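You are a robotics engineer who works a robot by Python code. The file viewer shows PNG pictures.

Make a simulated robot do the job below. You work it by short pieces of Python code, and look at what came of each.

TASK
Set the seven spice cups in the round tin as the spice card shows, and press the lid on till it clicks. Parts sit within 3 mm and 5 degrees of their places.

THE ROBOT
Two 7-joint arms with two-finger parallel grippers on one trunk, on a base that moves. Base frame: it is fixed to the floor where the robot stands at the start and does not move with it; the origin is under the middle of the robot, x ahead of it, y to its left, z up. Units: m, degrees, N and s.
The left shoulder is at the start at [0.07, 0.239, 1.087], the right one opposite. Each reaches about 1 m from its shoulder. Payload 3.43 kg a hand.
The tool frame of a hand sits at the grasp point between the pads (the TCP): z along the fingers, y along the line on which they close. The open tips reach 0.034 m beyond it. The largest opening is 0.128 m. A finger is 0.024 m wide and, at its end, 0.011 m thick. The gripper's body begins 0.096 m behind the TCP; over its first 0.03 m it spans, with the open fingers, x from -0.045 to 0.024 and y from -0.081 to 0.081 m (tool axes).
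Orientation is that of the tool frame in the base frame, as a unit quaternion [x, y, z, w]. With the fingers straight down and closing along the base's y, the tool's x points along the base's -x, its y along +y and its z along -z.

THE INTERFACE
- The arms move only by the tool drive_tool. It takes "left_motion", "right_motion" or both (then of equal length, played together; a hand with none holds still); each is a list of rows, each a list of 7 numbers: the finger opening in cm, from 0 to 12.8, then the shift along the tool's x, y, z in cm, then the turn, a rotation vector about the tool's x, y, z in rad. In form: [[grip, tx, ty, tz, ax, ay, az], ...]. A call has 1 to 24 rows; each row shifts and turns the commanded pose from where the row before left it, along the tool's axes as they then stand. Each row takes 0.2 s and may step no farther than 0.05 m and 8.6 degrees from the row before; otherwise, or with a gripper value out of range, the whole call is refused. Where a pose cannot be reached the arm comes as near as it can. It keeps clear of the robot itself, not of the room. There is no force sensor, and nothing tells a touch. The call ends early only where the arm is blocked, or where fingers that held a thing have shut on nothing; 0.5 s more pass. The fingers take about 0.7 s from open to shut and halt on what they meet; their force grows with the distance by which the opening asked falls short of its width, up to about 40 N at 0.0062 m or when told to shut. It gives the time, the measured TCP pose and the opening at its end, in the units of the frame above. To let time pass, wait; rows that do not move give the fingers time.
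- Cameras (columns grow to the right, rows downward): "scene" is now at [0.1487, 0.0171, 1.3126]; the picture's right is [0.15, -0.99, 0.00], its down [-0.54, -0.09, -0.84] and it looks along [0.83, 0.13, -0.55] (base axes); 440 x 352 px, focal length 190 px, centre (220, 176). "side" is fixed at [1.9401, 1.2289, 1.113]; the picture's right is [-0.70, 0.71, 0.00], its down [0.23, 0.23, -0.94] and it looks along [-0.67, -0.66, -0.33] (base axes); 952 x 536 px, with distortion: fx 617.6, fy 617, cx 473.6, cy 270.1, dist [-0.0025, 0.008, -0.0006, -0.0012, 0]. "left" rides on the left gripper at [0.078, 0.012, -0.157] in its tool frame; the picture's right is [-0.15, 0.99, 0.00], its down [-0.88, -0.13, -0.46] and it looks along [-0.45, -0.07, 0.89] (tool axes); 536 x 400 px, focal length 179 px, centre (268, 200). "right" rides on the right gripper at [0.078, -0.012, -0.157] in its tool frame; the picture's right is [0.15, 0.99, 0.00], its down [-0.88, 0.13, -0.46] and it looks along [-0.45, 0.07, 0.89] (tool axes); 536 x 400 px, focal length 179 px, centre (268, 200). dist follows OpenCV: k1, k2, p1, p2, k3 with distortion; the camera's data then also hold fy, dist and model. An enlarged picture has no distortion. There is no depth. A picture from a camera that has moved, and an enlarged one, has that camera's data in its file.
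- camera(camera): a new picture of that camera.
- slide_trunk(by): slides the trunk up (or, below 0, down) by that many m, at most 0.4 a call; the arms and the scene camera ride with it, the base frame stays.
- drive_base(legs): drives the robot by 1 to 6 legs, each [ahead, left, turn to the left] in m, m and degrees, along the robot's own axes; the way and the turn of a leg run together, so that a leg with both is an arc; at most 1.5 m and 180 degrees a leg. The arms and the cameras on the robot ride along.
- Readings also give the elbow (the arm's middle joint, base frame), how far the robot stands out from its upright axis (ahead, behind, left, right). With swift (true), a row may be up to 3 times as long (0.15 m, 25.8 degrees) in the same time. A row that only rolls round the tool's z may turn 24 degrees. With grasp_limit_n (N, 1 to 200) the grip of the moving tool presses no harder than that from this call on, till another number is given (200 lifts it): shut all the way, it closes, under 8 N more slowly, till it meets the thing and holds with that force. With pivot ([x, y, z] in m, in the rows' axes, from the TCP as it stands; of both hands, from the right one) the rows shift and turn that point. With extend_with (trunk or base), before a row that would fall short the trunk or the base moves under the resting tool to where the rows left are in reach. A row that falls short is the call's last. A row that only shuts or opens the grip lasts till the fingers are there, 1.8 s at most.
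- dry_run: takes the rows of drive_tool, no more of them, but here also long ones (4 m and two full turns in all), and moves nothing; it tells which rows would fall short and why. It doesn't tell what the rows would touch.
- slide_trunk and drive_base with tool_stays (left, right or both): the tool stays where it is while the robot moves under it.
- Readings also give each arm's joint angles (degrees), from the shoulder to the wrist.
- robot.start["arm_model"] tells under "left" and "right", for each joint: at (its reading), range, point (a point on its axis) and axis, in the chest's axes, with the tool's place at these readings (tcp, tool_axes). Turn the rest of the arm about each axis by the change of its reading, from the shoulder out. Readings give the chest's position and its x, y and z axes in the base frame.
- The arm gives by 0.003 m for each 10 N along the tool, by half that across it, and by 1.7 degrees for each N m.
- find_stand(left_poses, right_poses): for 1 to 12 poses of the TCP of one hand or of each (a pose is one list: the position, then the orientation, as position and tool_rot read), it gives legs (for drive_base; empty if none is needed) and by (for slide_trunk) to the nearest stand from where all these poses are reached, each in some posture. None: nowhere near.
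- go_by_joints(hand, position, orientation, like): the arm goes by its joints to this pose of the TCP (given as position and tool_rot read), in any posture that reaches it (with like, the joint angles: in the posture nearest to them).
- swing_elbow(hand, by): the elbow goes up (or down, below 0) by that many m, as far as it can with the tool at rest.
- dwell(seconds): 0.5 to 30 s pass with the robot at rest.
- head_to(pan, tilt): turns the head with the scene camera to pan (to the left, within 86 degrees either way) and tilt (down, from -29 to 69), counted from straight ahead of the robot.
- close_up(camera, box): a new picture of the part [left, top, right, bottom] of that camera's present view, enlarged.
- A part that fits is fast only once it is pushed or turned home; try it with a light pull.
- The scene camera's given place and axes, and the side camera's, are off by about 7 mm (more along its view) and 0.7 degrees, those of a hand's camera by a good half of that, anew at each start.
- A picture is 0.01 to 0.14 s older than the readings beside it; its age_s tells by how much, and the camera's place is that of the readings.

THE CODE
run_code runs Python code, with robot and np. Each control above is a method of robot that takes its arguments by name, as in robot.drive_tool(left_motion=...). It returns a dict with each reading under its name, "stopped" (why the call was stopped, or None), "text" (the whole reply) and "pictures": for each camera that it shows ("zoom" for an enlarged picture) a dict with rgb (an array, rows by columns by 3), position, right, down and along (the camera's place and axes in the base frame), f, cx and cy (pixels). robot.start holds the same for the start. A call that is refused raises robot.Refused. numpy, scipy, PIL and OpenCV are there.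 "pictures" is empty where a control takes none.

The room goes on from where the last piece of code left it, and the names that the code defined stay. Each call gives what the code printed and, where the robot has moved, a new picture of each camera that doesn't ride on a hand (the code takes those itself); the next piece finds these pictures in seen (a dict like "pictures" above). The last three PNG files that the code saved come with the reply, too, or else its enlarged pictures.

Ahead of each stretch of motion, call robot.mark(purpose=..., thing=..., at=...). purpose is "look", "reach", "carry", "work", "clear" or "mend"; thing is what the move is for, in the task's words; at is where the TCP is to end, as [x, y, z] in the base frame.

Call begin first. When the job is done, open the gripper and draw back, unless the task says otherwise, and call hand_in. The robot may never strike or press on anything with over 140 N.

Request:
begin()

```text
The code runs in /workdir/runs/start0.
time_s: 0.0
left_position: [0.2918, 0.634, 1.0137]
left_tool_rot: [0.0, 1.0, 0.0, -0.001]
left_gripper_width: 0.1277
left_joint angles: [44.9, 120.0, -40.0, 113.8, 112.4, -89.3, 3.2]
left_elbow: [-0.0524, 0.6216, 1.2417]
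right_position: [0.712, -0.1185, 0.9385]
right_tool_rot: [0.0, 1.0, -0.001, -0.001]
right_gripper_width: 0.1282
right_joint angles: [81.6, 16.8, -57.8, 73.0, 72.0, -115.3, 49.8]
right_elbow: [0.4854, -0.3376, 1.043]
trunk travel left (down, up): [-0.567, 0.373]
robot x, y, heading: [-0.0005, 0.0009, 0.4]
stands out: [0.77, 0.299, 0.715, 0.423]
chest position: [0.003, 0.0022, 1.0879]
chest axes: [[1.0, 0.0, -0.003], [0.0, 1.0, -0.0017], [0.003, 0.0017, 1.0]]
head pan, tilt: [8.9, 33.2]
at 0 s; pictures: scene, side
```

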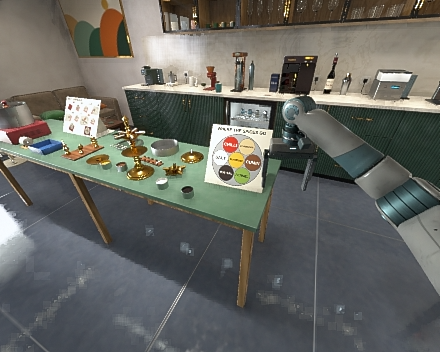

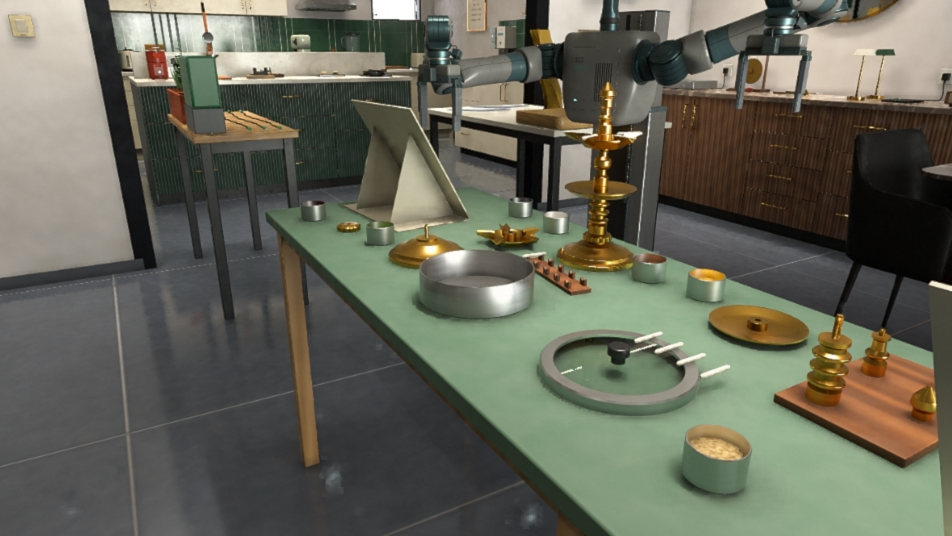

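```python
from PIL import Image
import cv2, json
print(robot.start.keys())
for k,v in robot.start['pictures'].items():
    print(k,{a:b for a,b in v.items() if a!='rgb'})
print(robot.start['arm_model'])
def save(p,name,s=1):
    im=Image.fromarray(np.array(p['rgb']).astype(np.uint8))
    if s!=1: im=im.resize((int(im.width*s),int(im.height*s)),Image.LANCZOS)
    im.save(name)
z1=robot.close_up(camera='scene',box=[195,112,285,200])['pictures']['zoom'];save(z1,'a.png')
z2=robot.close_up(camera='scene',box=[80,110,220,210])['pictures']['zoom'];save(z2,'b.png')
z3=robot.close_up(camera='scene',box=[0,80,140,180])['pictures']['zoom'];save(z3,'c.png')
print({a:b for a,b in z1.items() if a!='rgb'},z1['rgb'].shape)
```

```text
dict_keys(['stopped', 'text', 'time_s', 'left_position', 'left_tool_rot', 'left_gripper_width', 'left_joint angles', 'left_elbow', 'right_position', 'right_tool_rot', 'right_gripper_width', 'right_joint angles', 'right_elbow', 'trunk travel left (down, up)', 'robot x, y, heading', 'stands out', 'chest position', 'chest axes', 'head pan, tilt', 'pictures', 'arm_model'])
scene {'position': array([0.1487, 0.0171, 1.3126]), 'right': array([ 0.1547, -0.988 ,  0.0012]), 'down': array([-0.5431, -0.0861, -0.8352]), 'along': array([ 0.8253,  0.1285, -0.5499]), 'f': 189.9, 'cx': 220.0, 'cy': 176.0, 'age_s': 0.117}
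right {'position': array([ 0.6337, -0.1312,  1.0968]), 'right': array([-1.463e-01,  9.892e-01, -6.000e-04]), 'down': array([0.8805, 0.1305, 0.4556]), 'along': array([ 0.4508,  0.0661, -0.8901]), 'f': 178.7, 'cx': 268.0, 'cy': 200.0, 'age_s': 0.086}
left {'position': array([0.213 , 0.6459, 1.1712]), 'right': array([ 1.464e-01,  9.892e-01, -2.000e-04]), 'down': array([ 0.8817, -0.1304,  0.4535]), 'along': array([ 0.4485, -0.0666, -0.8913]), 'f': 178.7, 'cx': 268.0, 'cy': 200.0, 'age_s': 0.091}
side {'position': array([1.9401, 1.2289, 1.113 ]), 'right': array([-0.7017,  0.7125,  0.    ]), 'down': array([ 0.2343,  0.2307, -0.9444]), 'along': array([-0.6729, -0.6627, -0.3288]), 'f': 617.6, 'cx': 473.6, 'cy': 270.1, 'fy': 617.0, 'dist': array([-0.0025,  0.008 , -0.0006, -0.0012,  0.    ]), 'model': 'radial', 'age_s': 0.118}
{'left': {'at': [44.87, 119.98, -40.01, 113.84, 112.41, -89.32, 3.21], 'range': [[-66.0, 170.0], [-23.0, 147.0], [-147.0, 147.0], [2.0, 144.0], [-164.0, 164.0], [-115.0, 115.0], [-172.0, 172.0]], 'point': [[0.0667, 0.1614, 0.0008], [0.0667, 0.2376, 0.001], [0.0213, 0.3488, 0.0465], [-0.0542, 0.6189, 0.1577], [0.0551, 0.6429, 0.1695], [0.2836, 0.63, 0.1679], [0.2839, 0.6302, 0.1129]], 'axis': [[0.0, -1.0, -0.0017], [0.7066, -0.0012, 0.7076], [0.3536, -0.8656, -0.3546], [0.0152, 0.3843, -0.9231], [-0.9984, 0.0562, 0.0069], [-0.0562, -0.9984, -0.0035], [-0.0051, -0.0032, 1.0]], 'slides': [False, False, False, False, False, False, False], 'tcp': [0.2848, 0.6308, -0.0681], 'tool_axes': [[-1.0, 0.0003, -0.0051], [0.0003, 1.0, 0.0032], [0.0051, 0.0032, -1.0]]}, 'right': {'at': [81.56, 16.79, -57.79, 72.99, 72.0, -115.33, 49.77], 'range': [[-66.0, 170.0], [-23.0, 147.0], [-147.0, 147.0], [2.0, 144.0], [-164.0, 164.0], [-115.0, 115.0], [-172.0, 172.0]], 'point': [[0.0667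, -0.1652, 0.0003], [0.0667, -0.2413, 0.0001], [0.1885, -0.2784, -0.0176], [0.483, -0.3385, -0.0429], [0.5722, -0.281, -0.0054], [0.7053, -0.1232, 0.0934], [0.7056, -0.1231, 0.0384]], 'axis': [[0.0, -1.0, -0.0017], [-0.1438, 0.0017, -0.9896], [0.9474, -0.2886, -0.1381], [-0.0307, -0.5118, 0.8585], [0.5816, 0.6894, 0.4318], [0.7636, -0.6457, 0.0023], [0.0047, 0.0019, -1.0]], 'slides': [False, False, False, False, False, False, False], 'tcp': [0.7064, -0.1228, -0.1426], 'tool_axes': [[-1.0, -0.0002, -0.0047], [-0.0002, 1.0, 0.0019], [0.0047, 0.0019, -1.0]]}}
{'position': array([0.1487, 0.0171, 1.3126]), 'right': array([ 0.1547, -0.988 ,  0.0012]), 'down': array([-0.5431, -0.0861, -0.8352]), 'along': array([ 0.8253,  0.1285, -0.5499]), 'f': 759.8, 'cx': 140.0, 'cy': 256.0, 'age_s': 0.117} (352, 440, 3)
at 0 s; pictures: a.png, b.png, c.png
```

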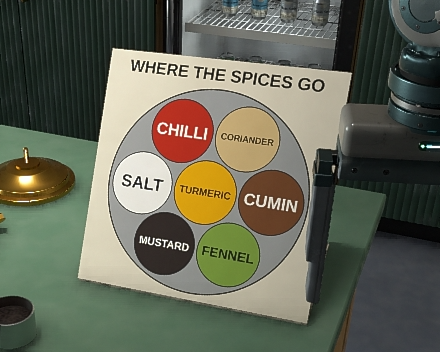

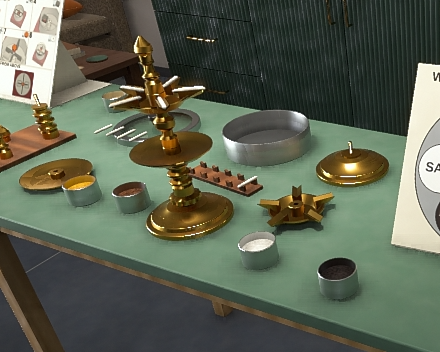

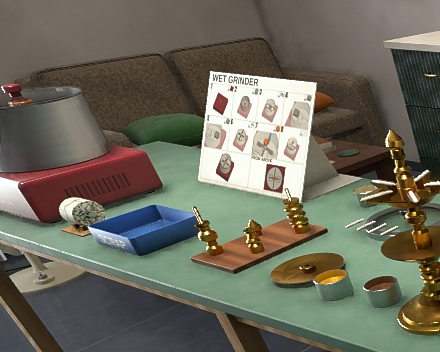

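```python
s1=robot.close_up(camera='side',box=[270,160,510,295])['pictures']['zoom'];save(s1,'a.png')
s2=robot.close_up(camera='side',box=[400,180,760,380])['pictures']['zoom'];save(s2,'b.png')
s3=robot.close_up(camera='side',box=[500,300,850,510])['pictures']['zoom'];save(s3,'c.png')
```

```text
at 0 s; pictures: a.png, b.png, c.png
```

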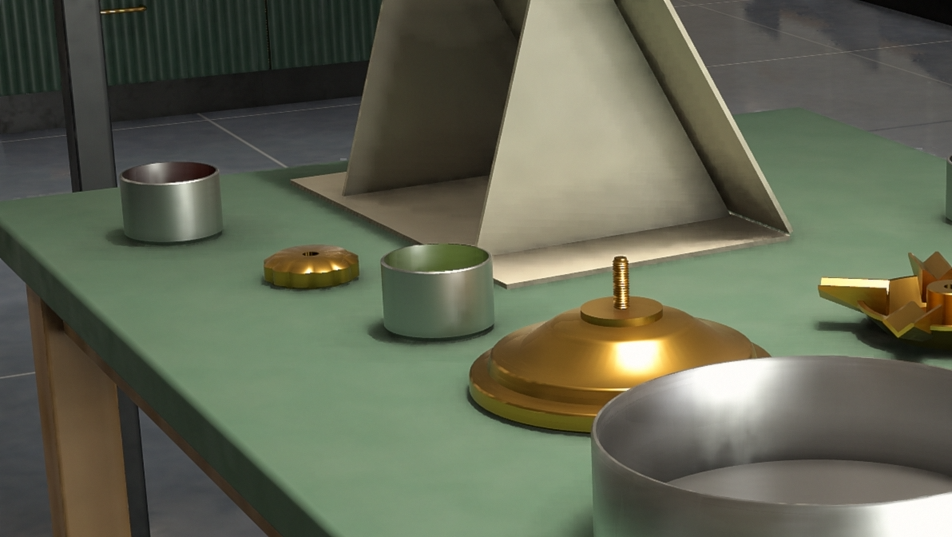

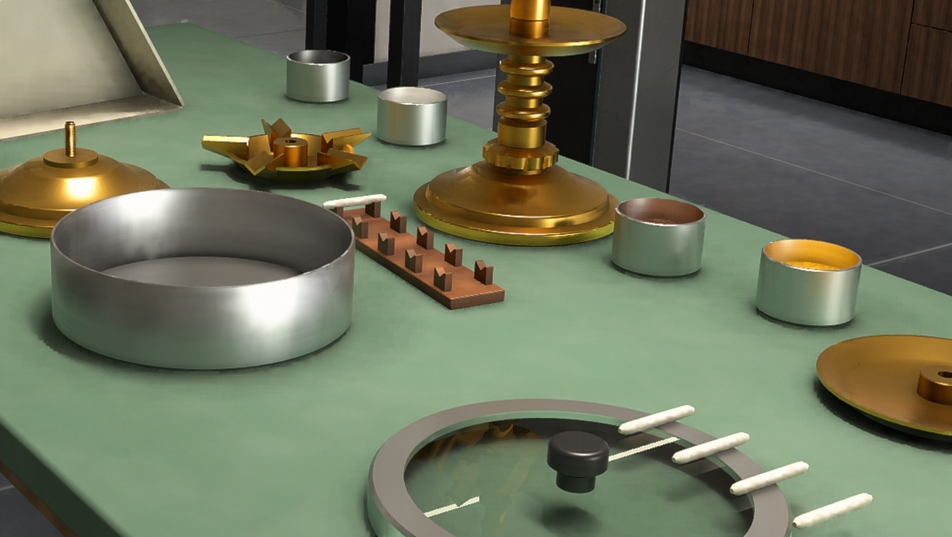

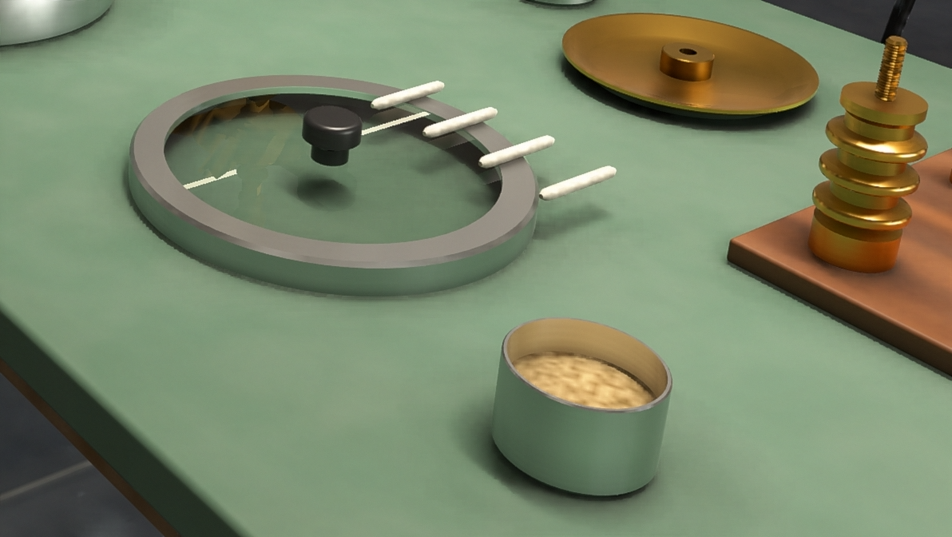

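```python
s4=robot.close_up(camera='side',box=[590,310,750,400])['pictures']['zoom'];save(s4,'a.png')
z4=robot.close_up(camera='scene',box=[95,120,168,178])['pictures']['zoom'];save(z4,'b.png',2)
L=robot.start['pictures']['left'];Rr=robot.start['pictures']['right']
Image.fromarray(np.hstack([L['rgb'],Rr['rgb']]).astype(np.uint8)).save('c.png')
```

```text
at 0 s; pictures: a.png, b.png, c.png
```

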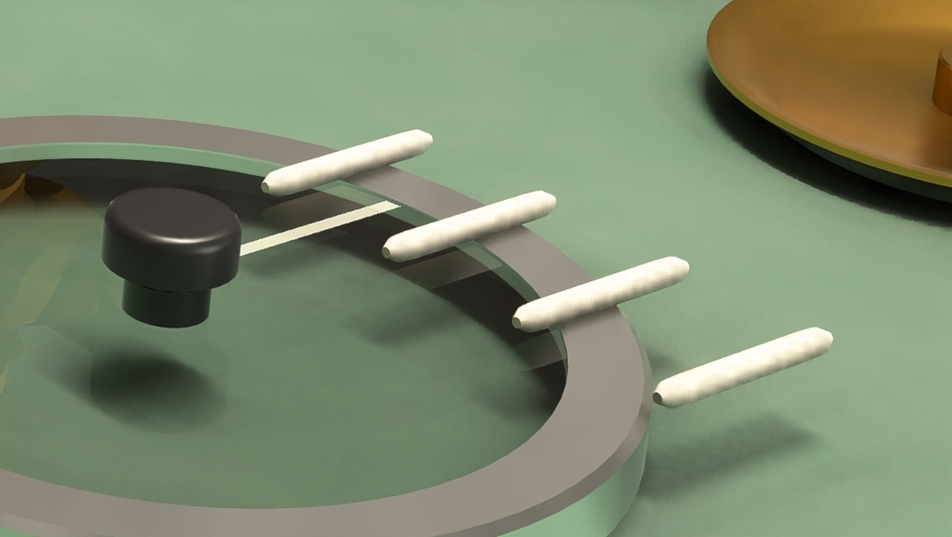

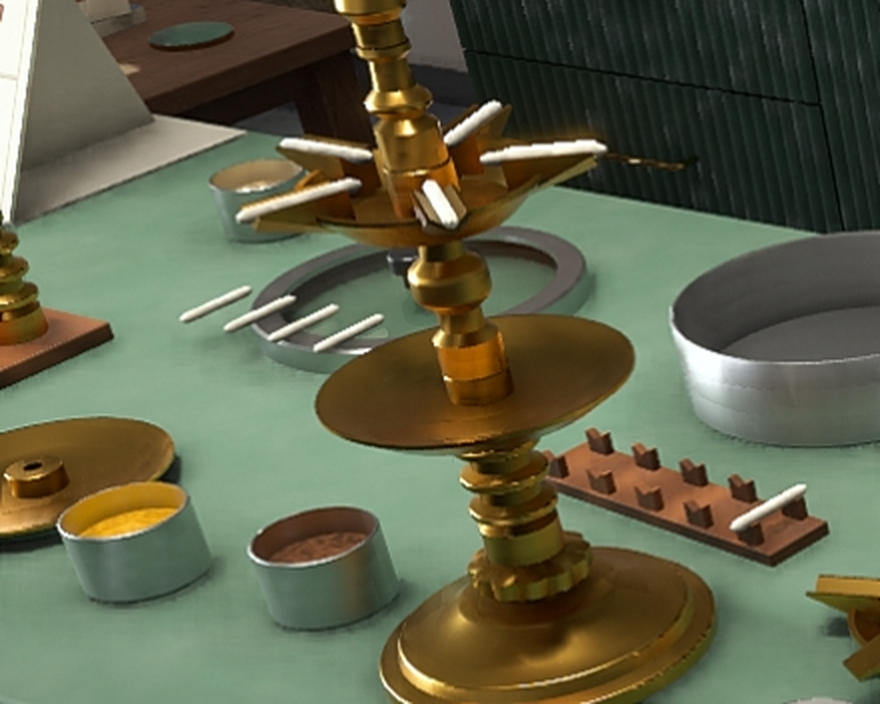

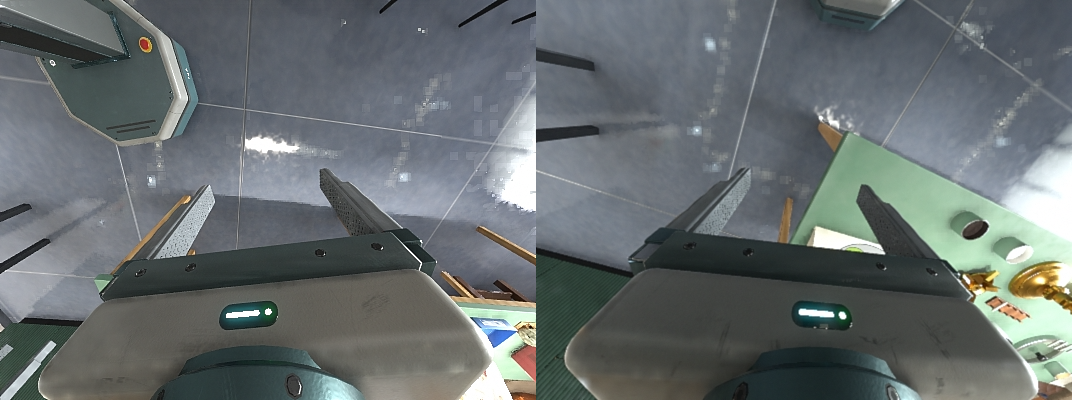

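```python
from scipy.spatial.transform import Rotation as Rot
from scipy.optimize import least_squares
np.set_printoptions(precision=4,suppress=True,linewidth=150)
def ray(p,u,v):
    x=(u-p['cx'])/p['f']; y=(v-p['cy'])/p.get('fy',p['f'])
    d=np.array(p['right'])*x+np.array(p['down'])*y+np.array(p['along'])
    return np.array(p['position']),d/np.linalg.norm(d)
def onz(p,u,v,z):
    o,d=ray(p,u,v); return o+d*(z-o[2])/d[2]
def proj(p,P):
    P=np.asarray(P,float)-np.array(p['position'])
    z=P@np.array(p['along'])
    return np.stack([p['cx']+p['f']*(P@np.array(p['right']))/z,p['cy']+p.get('fy',p['f'])*(P@np.array(p['down']))/z],-1)
def tri(*obs):
    A=np.zeros((3,3));b=np.zeros(3);rs=[]
    for p,u,v in obs:
        o,d=ray(p,u,v);M=np.eye(3)-np.outer(d,d);A+=M;b+=M@o;rs.append((o,M))
    X=np.linalg.solve(A,b)
    return X,[round(float(np.linalg.norm(M@(X-o))),4) for o,M in rs]
print('mustard rim',tri((z2,337,269),(s2,318,57)))
print('salt rim',tri((z2,257,243),(s2,412,95)))
print('cumin rim',tri((z2,129,189),(s2,660,211)))
print('turm rim',tri((z2,79,183),(s2,811,255)))
print('tin rim',tri((z2,266,126),(s2,203,237)))
print('screw top',tri((z2,350.5,141.5),(s2,70,122)))
print('coriander rim',tri((z4,256/2,178/2),(s3,587,364)))
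for a,b in [((181,319),(830,338)),((250,289),(655,399)),((225,329),(688,266)),((295,298),(514,323)),((270,339),(555,200)),((338,308),(385,252)),((315,349),(432,138)),((382,317),(263,187))]:
    print('wick',tri((z4,a[0]/2,a[1]/2),(s4,*b)))
SC=robot.start['pictures']['scene'];SD=robot.start['pictures']['side']
print('lamp top',tri((z2,139,36),(SD,609,82)))
```

```text
mustard rim (array([0.8101, 0.2737, 0.7804]), [0.0018, 0.0018])
salt rim (array([0.8579, 0.4182, 0.778 ]), [0.002, 0.002])
cumin rim (array([0.9892, 0.7223, 0.7743]), [0.0041, 0.0041])
turm rim (array([0.9998, 0.8312, 0.7723]), [0.0049, 0.0049])
tin rim (array([1.2637, 0.5693, 0.7876]), [0.0008, 0.0008])
screw top (array([1.1837, 0.3571, 0.8048]), [0.0001, 0.0001])
coriander rim (array([1.4251, 1.0421, 0.7658]), [0.0037, 0.0037])
wick (array([1.2449, 0.9766, 0.7525]), [0.0047, 0.0047])
wick (array([1.2913, 0.9622, 0.7517]), [0.0036, 0.0036])
wick (array([1.2349, 0.9415, 0.753 ]), [0.0047, 0.0047])
wick (array([1.282 , 0.9269, 0.7522]), [0.0038, 0.0038])
wick (array([1.2252, 0.9065, 0.7534]), [0.0045, 0.0045])
wick (array([1.2715, 0.892 , 0.7527]), [0.0033, 0.0033])
wick (array([1.2153, 0.8716, 0.7541]), [0.0042, 0.0042])
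wick (array([1.2622, 0.8573, 0.7534]), [0.0027, 0.0027])
lamp top (array([0.9435, 0.5855, 1.0671]), [0.0029, 0.0029])
at 0 s; pictures: none, as the robot has not moved
```

```python
zt=0.737
print('table corner far right (side)',onz(SD,266,211,zt),' near right (side)',onz(s1,795,109,zt))
print('scene corners',onz(SC,254,229,zt),onz(SC,281,160,zt),onz(SC,75,172,zt),onz(SC,0,148,zt),onz(SC,170,139,zt))
print('far edge',onz(SD,610,535,zt), 'near edge',onz(s2,951,296,zt))
print('chilli',onz(s1,169,173,zt+0.04),onz(s1,172,230,zt),'fennel',onz(s1,437,260,zt+0.04),onz(s1,438,321,zt))
print('card foot',onz(s1,291,181,zt),onz(s1,507,288,zt),onz(s1,792,236,zt))
print('card front bottom',onz(z1,78,279,zt),onz(z1,309,324,zt))
print('card top',tri((z1,112,48),(SD,411,108)),tri((z1,353,71),(SD,353,100)))
print('nut',onz(s1,311,270,zt))
print('knob top',onz(s4,172,212,zt+0.04),tri((s4,172,212),(z4,405/2,256/2)))
print('lamp base',onz(s2,515,205,zt),'star',onz(s2,290,165,zt),'plate',onz(s3,688,72,zt),'pillar',onz(s3,853,255,zt))
# top-down mosaic
def topdown(p,z,x0,x1,y0,y1,res):
    xs=np.arange(x1,x0,-res);ys=np.arange(y1,y0,-res)
    X,Y=np.meshgrid(xs,ys,indexing='ij')
    P=np.stack([X,Y,np.full_like(X,z)],-1)
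    uv=proj(p,P).astype(np.float32)-0.5
    return cv2.remap(np.array(p['rgb']).astype(np.uint8),uv[...,0],uv[...,1],cv2.INTER_CUBIC)
Image.fromarray(np.vstack([topdown(SD,zt,0.4,1.8,-0.4,1.6,0.002),topdown(SC,zt,0.4,1.8,-0.4,1.6,0.002)])).save('a.png')
```

```text
table corner far right (side) [ 1.2152 -0.2293  0.737 ]  near right (side) [ 0.6375 -0.067   0.737 ]
scene corners [ 0.6645 -0.0362  0.737 ] [ 1.2548 -0.2011  0.737 ] [0.9244 0.9721 0.737 ] [1.125  1.7457 0.737 ] [1.4713 0.6193 0.737 ]
far edge [1.5677 1.0208 0.737 ] near edge [0.9058 0.8903 0.737 ]
chilli [ 1.1769 -0.0638  0.777 ] [ 1.1684 -0.0806  0.737 ] fennel [1.1869 0.2136 0.777 ] [1.1743 0.1948 0.737 ]
card foot [ 1.0417 -0.1391  0.737 ] [1.1067 0.1698 0.737 ] [0.9107 0.202  0.737 ]
card front bottom [0.9454 0.2237 0.737 ] [ 0.8964 -0.0741  0.737 ]
card top (array([1.0782, 0.197 , 1.0063]), [0.0022, 0.0022]) (array([ 1.0227, -0.094 ,  1.0093]), [0.001, 0.001])
nut [1.1622 0.0585 0.737 ]
knob top [1.3282 0.8762 0.777 ] (array([1.3142, 0.8672, 0.769 ]), [0.0009, 0.0009])
lamp base [0.942  0.5836 0.737 ] star [0.9811 0.3935 0.737 ] plate [1.0632 0.9481 0.737 ] pillar [1.2127 1.0789 0.737 ]
at 0 s; pictures: a.png
```

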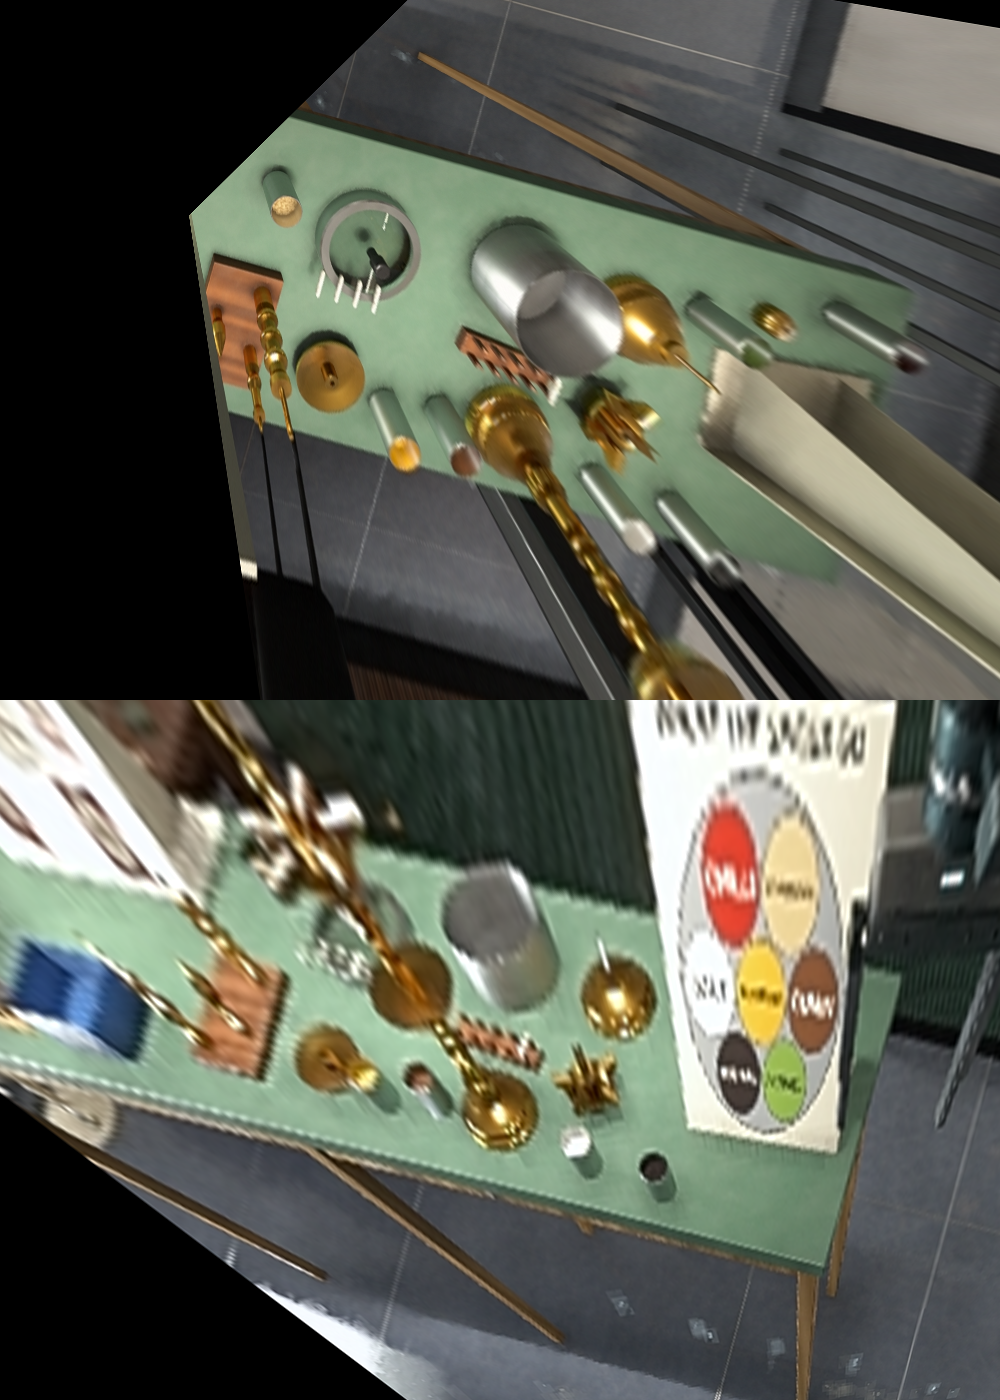

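```python
h1=robot.close_up(camera='side',box=[360,0,640,158])['pictures']['zoom'];save(h1,'a.png')
h2=robot.close_up(camera='side',box=[660,0,890,130])['pictures']['zoom'];save(h2,'b.png')
h3=robot.close_up(camera='scene',box=[255,85,400,201])['pictures']['zoom'];save(h3,'c.png',2)
```

```text
at 0 s; pictures: a.png, b.png, c.png
```

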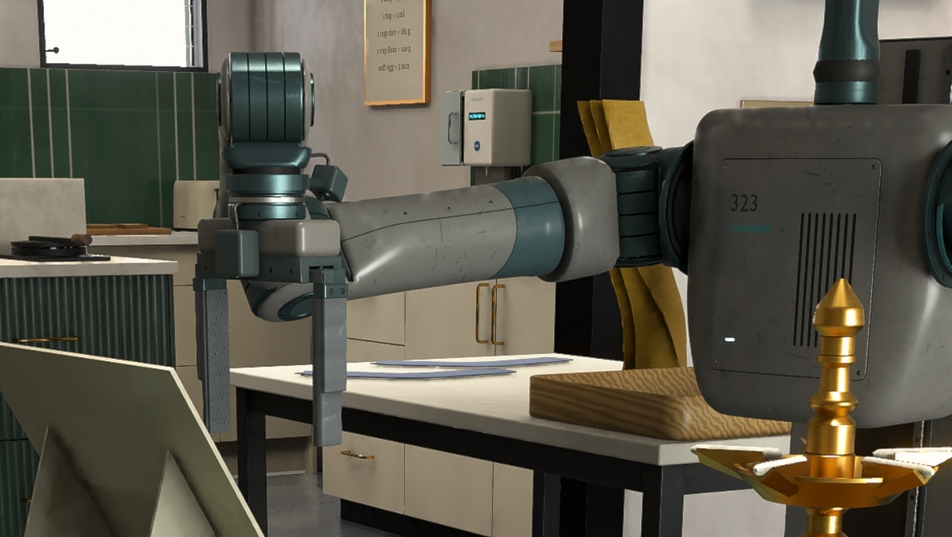

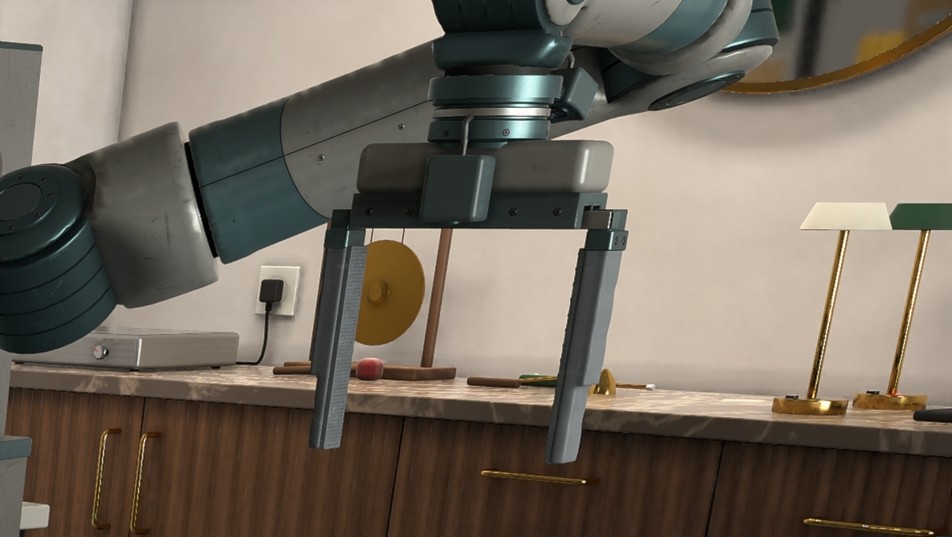

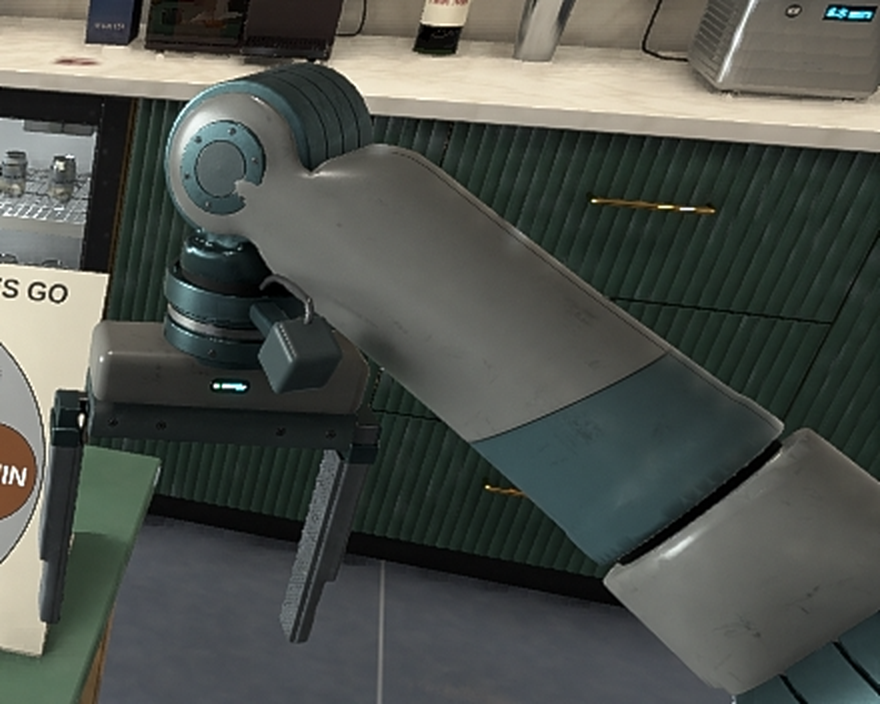

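```python
c1=robot.close_up(camera='side',box=[638,414,797,504])['pictures']['zoom'];save(c1,'a.png')
c2=robot.close_up(camera='side',box=[398,238,557,328])['pictures']['zoom'];save(c2,'b.png')
c3=robot.close_up(camera='side',box=[530,320,710,421])['pictures']['zoom'];save(c3,'c.png')
```

```text
at 0 s; pictures: a.png, b.png, c.png
```

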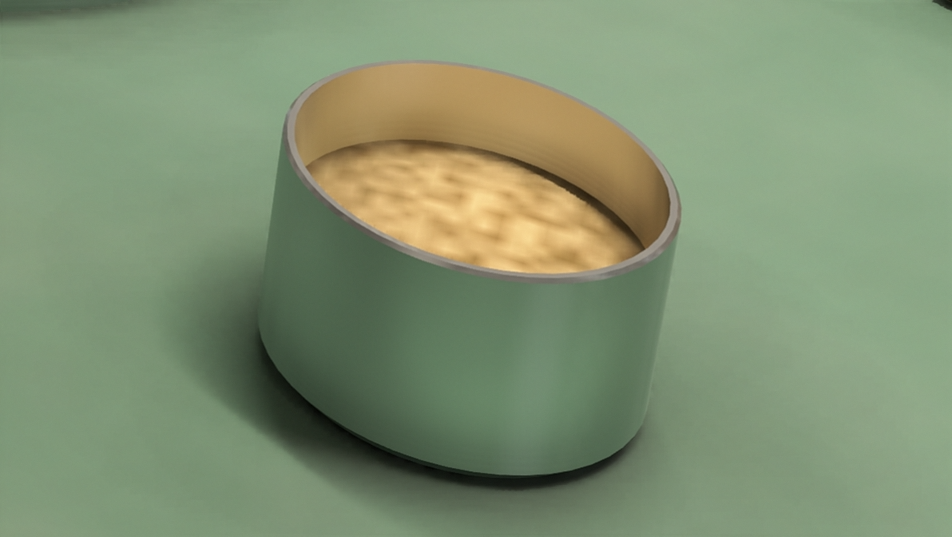

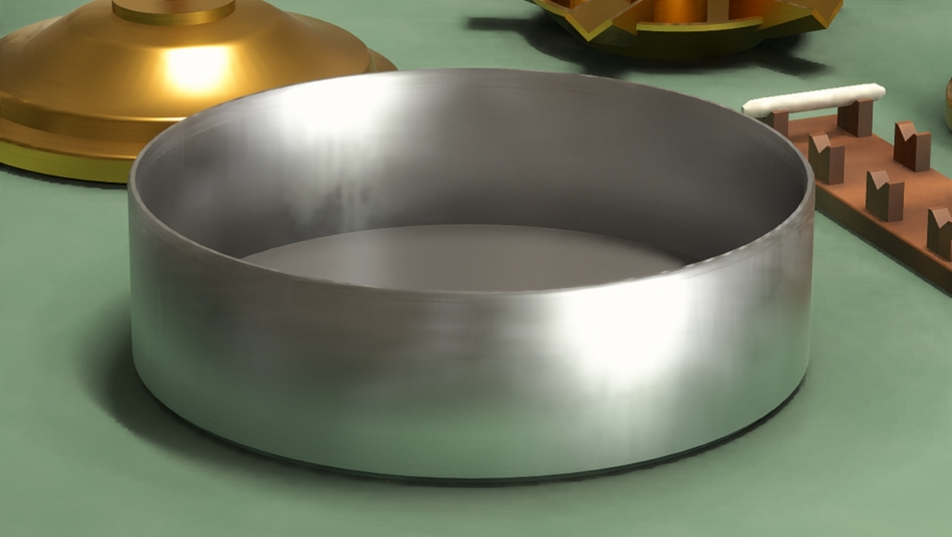

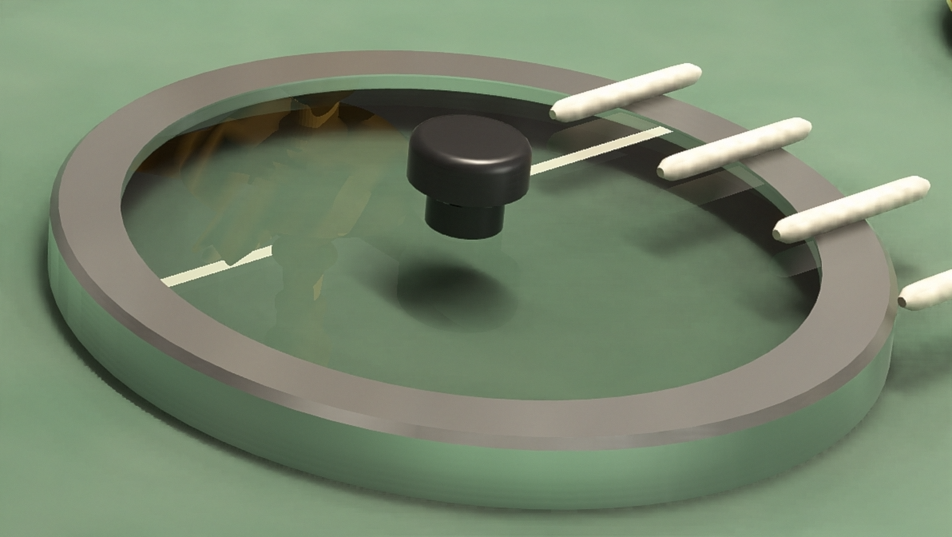

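```python
def circ(P):
    P=np.asarray(P)[:,:2]
    A=np.c_[2*P,np.ones(len(P))];b=(P**2).sum(1)
    s=np.linalg.lstsq(A,b,rcond=None)[0];r=np.sqrt(s[2]+s[0]**2+s[1]**2)
    return s[:2],r,np.std(np.linalg.norm(P-s[:2],axis=1))
def circ_px(p,pts,z): return circ([onz(p,u,v,z) for u,v in pts])
def zfit(p,pts,c,r,z0):
    f=lambda z:[np.linalg.norm(onz(p,u,v,z[0])[:2]-c)-r for u,v in pts]
    s=least_squares(f,[z0]);return s.x[0],np.std(s.fun)
cup_out=[(286,130),(300,93),(350,68),(420,60),(520,76),(600,112),(660,160),(681,210),(660,256),(600,280),(540,284),(450,272),(370,237),(310,186)]
cup_in=[(295,133),(350,71),(420,63),(520,79),(600,116),(670,207),(600,269),(540,273),(450,260),(370,226)]
for z in (0.766,0.772):
    c,r,e=circ_px(c1,cup_out,z);print('cup',z,c,r,e,circ_px(c1,cup_in,z))
    print(' bottom',zfit(c1,[(300,400),(400,453),(520,477),(600,463)],c,r,0.73),' spice',zfit(c1,[(330,150),(410,139),(520,160),(600,203)],c,r-0.0015,0.75))
tin_out=[(128,182),(160,135),(250,94),(350,75),(470,68),(600,76),(700,97),(780,134),(815,182),(780,232),(700,268),(600,288),(470,296),(350,288),(250,268),(160,229)]
for z in (0.7876,):
    c,r,e=circ_px(c2,tin_out,z);print('tin',z,c,r,e)
    print(' bottom',zfit(c2,[(200,428),(300,463),(470,482),(650,463),(760,420)],c,r,0.73),' floor',zfit(c2,[(260,254),(350,233),(470,224),(600,236),(680,258)],c,r-0.0015,0.74))
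lid_in=[(121,207),(160,130),(250,90),(400,75),(550,95),(822,280),(780,345),(680,388),(560,400),(400,383),(250,335),(160,280)]
lid_out=[(50,210),(100,118),(200,72),(390,50),(550,66),(896,295),(850,378),(720,437),(580,452),(400,437),(250,394),(120,320)]
for z in (0.747,0.750):
    c,r,e=circ_px(c3,lid_out,z);print('lid',z,c,r,e,circ_px(c3,lid_in,z+0.001))
    print(' bottom',zfit(c3,[(120,380),(250,452),(400,494),(580,509),(720,492),(850,425)],c,r,0.73))
    for zz in (0.765,0.77,0.775): print('  knob',zz,circ_px(c3,[(408,147),(470,114),(532,150),(470,180)],zz))
```

```text
cup 0.766 [1.4213 1.044 ] 0.02991449516763662 0.00038993992679123274 (array([1.4204, 1.0435]), np.float64(0.028310988587048093), np.float64(0.0002190089535337898))
 bottom (np.float64(0.7303673560989974), np.float64(0.00040078593645473143))  spice (np.float64(0.7516601657202014), np.float64(0.0004208854038264207))
cup 0.772 [1.4302 1.0472] 0.02939724164889162 0.000383197449670892 (array([1.4294, 1.0467]), np.float64(0.027821461406852693), np.float64(0.00021522205520174242))
 bottom (np.float64(0.7369834825008363), np.float64(0.00039385592080932964))  spice (np.float64(0.7579272980330511), np.float64(0.00041421329334084107))
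tin 0.7876 [1.2588 0.5654] 0.09451319325287252 0.0008490258571840691
 bottom (np.float64(0.7371342983039028), np.float64(0.0007231793933201908))  floor (np.float64(0.7384099307510872), np.float64(0.0017241937813815627))
lid 0.747 [1.3166 0.8698] 0.09942261099815233 0.001005787459840369 (array([1.3161, 0.8694]), np.float64(0.08148095876019909), np.float64(0.0009239127711410318))
 bottom (np.float64(0.7327866267352025), np.float64(0.0007267153652716343))
  knob 0.765 (array([1.3109, 0.8663]), np.float64(0.016440680070095425), np.float64(0.001676258295315476))
  knob 0.77 (array([1.32  , 0.8715]), np.float64(0.016204463402427833), np.float64(0.0016521741244057617))
  knob 0.775 (array([1.329 , 0.8767]), np.float64(0.015968246734693964), np.float64(0.0016280899534960277))
lid 0.75 [1.3217 0.8727] 0.09860767156374856 0.0009975433003334853 (array([1.3212, 0.8724]), np.float64(0.08081125224984291), np.float64(0.0009163189675426445))
 bottom (np.float64(0.7359031295171229), np.float64(0.0007207585926015043))
  knob 0.765 (array([1.3109, 0.8663]), np.float64(0.016440680070095425), np.float64(0.001676258295315476))
  knob 0.77 (array([1.32  , 0.8715]), np.float64(0.016204463402427833), np.float64(0.0016521741244057617))
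  knob 0.775 (array([1.329 , 0.8767]), np.float64(0.015968246734693964), np.float64(0.0016280899534960277))
at 0 s; pictures: none, as the robot has not moved
```

```python
b1=robot.close_up(camera='left',box=[0,0,220,164])['pictures']['zoom'];save(b1,'a.png',1.5)
b2=robot.close_up(camera='side',box=[430,0,890,260])['pictures']['zoom'];save(b2,'b.png')
b3=robot.close_up(camera='scene',box=[0,120,290,352])['pictures']['zoom'];save(b3,'c.png',2)
r=robot.dry_run(right_motion=[[12.8,0,0,-10,0,0,0]])
print({k:v for k,v in r.items() if k!='pictures'})
```

```text
{'stopped': None, 'text': 'every row is in reach', 'every row is in reach': ''}
at 0 s; pictures: scene, side, a.png, b.png, c.png
```

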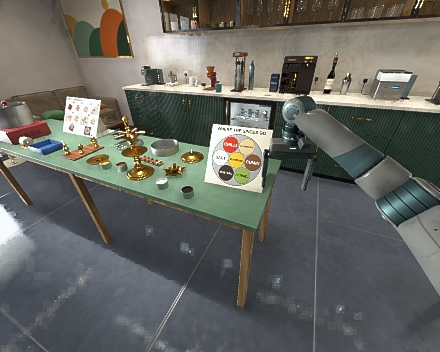

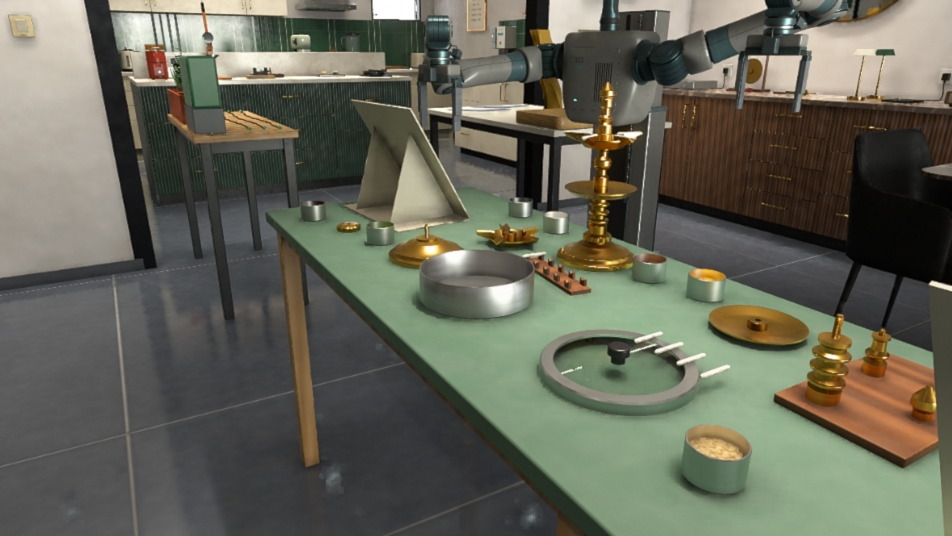

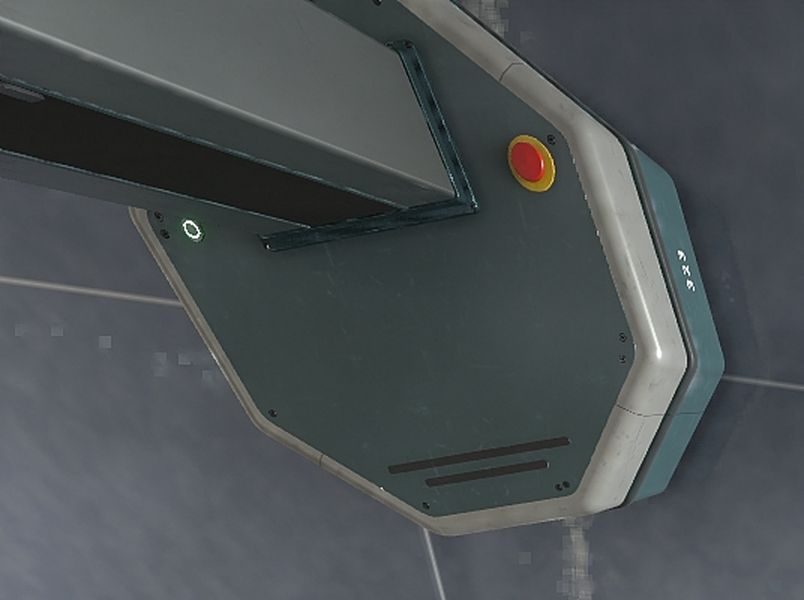

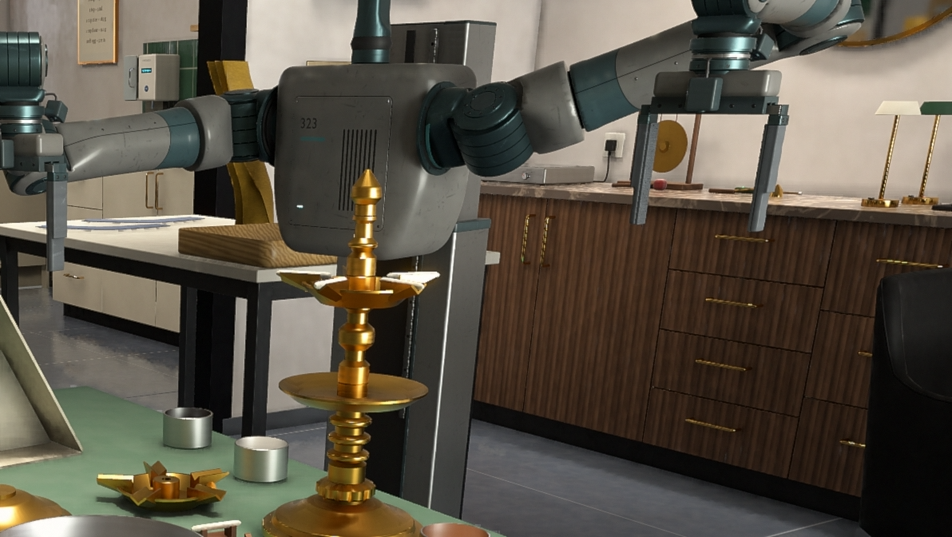

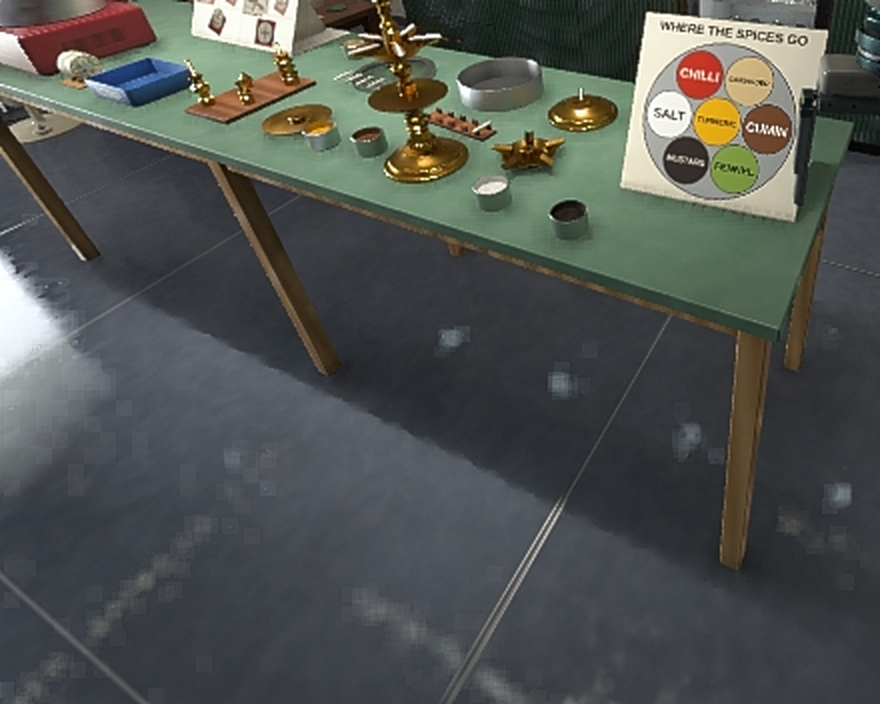

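```python
TH=np.radians(-14.7);U=np.array([np.cos(TH),np.sin(TH),0]);V=np.array([-np.sin(TH),np.cos(TH),0]);C0=np.array([0.66,-0.045,0]);Z=np.array([0,0,1.])
def T2W(u,v,z): return C0+u*U+v*V+z*Z
def W2T(P): P=np.asarray(P)-C0; return np.stack([P@U,P@V,P[...,2]],-1)
for z in (0.25,0.32):
    print(z,'col',[onz(b1,u/1.5,v/1.5,z)[:2] for u,v in [(268,250),(478,212),(410,42)]],'base',[onz(b1,u/1.5,v/1.5,z-0.02)[:2] for u,v in [(440,535),(625,505),(688,365),(258,428),(130,210)]])
for u,v in [(330,372),(732,566),(88,258),(793,368)]: print('leg',W2T(onz(b3,u/2,v/2,0)))
print('edge',[W2T(onz(b3,u/2,v/2,0.737)) for u,v in [(780,328),(400,214),(200,152),(0,92),(853,122)]])
# chest extents
for P in ([0.1,0,0.9],[0.15,0,0.9],[0.15,0.15,0.85],[0.15,-0.15,0.85],[0.15,-0.15,1.18],[0.15,0.15,1.18]): print(P,proj(b2,P))
# lamp profile
lampxy=np.array([0.9435,0.5855])
def at_dist(p,u,v,xy):
    o,d=ray(p,u,v);n=xy-o[:2];t=(n@n)/(d[:2]@n);return o+t*d
for nm,uv in dict(top=(369,169),starL=(277,276),starR=(440,275),dishL=(278,385),dishR=(428,393),baseL=(263,528)).items():
    X=at_dist(b2,*uv,lampxy);print(nm,X,np.linalg.norm(X[:2]-lampxy))
print('grinder card', W2T(onz(z3,198,181,0.737)),W2T(onz(z3,299,203,0.737)),W2T(onz(z3,362,178,0.737)), W2T(tri((z3,315,82),(SD,931,282))[0]))
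print('pillar top',W2T(tri((z3,286,189),(SD,840,315))[0]))
```

```text
0.25 col [array([-0.0578, -0.142 ]), array([-0.0552,  0.1143]), array([-0.1967,  0.1136])] base [array([ 0.2709, -0.1277]), array([0.2706, 0.1447]), array([0.122 , 0.2886]), array([ 0.1087, -0.2928]), array([-0.1213, -0.2923])]
0.32 col [array([-0.0372, -0.0822]), array([-0.0348,  0.1547]), array([-0.1655,  0.1541])] base [array([ 0.2666, -0.0701]), array([0.2663, 0.182 ]), array([0.1288, 0.3152]), array([ 0.1165, -0.223 ]), array([-0.0965, -0.2226])]
leg [0.0418 1.1646 0.    ]
leg [0.0323 0.0231 0.    ]
leg [0.0433 2.2929 0.    ]
leg [ 0.5564  0.022  -0.    ]
edge [array([0.0114, 0.0001, 0.737 ]), array([-0.003 ,  0.6259,  0.737 ]), array([-0.0095,  1.1193,  0.737 ]), array([-0.0242,  1.8019,  0.737 ]), array([ 0.6126, -0.0009,  0.737 ])]
[0.1, 0, 0.9] [340.1706 249.0243]
[0.15, 0, 0.9] [322.8033 251.2036]
[0.15, 0.15, 0.85] [400.2215 290.4859]
[0.15, -0.15, 0.85] [248.9076 274.5547]
[0.15, -0.15, 1.18] [257.086   70.6691]
[0.15, 0.15, 1.18] [417.9092  66.1494]
top [0.9424 0.5872 1.0675] 0.001969950004855093
starL [0.9833 0.5239 0.9738] 0.07331246161296406
starR [0.9056 0.6442 0.9781] 0.06985682773968686
dishL [0.9802 0.5287 0.8739] 0.06762046108109998
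dishR [0.9064 0.643  0.8721] 0.06849175919165815
baseL [0.9844 0.5222 0.7331] 0.07533307757390094
grinder card [0.3841 1.7802 0.737 ] [0.3866 1.3905 0.737 ] [0.5801 1.3931 0.737 ] [0.5461 1.4131 0.9946]
pillar top [0.2656 1.2286 0.8443]
at 0 s; pictures: none, as the robot has not moved
```

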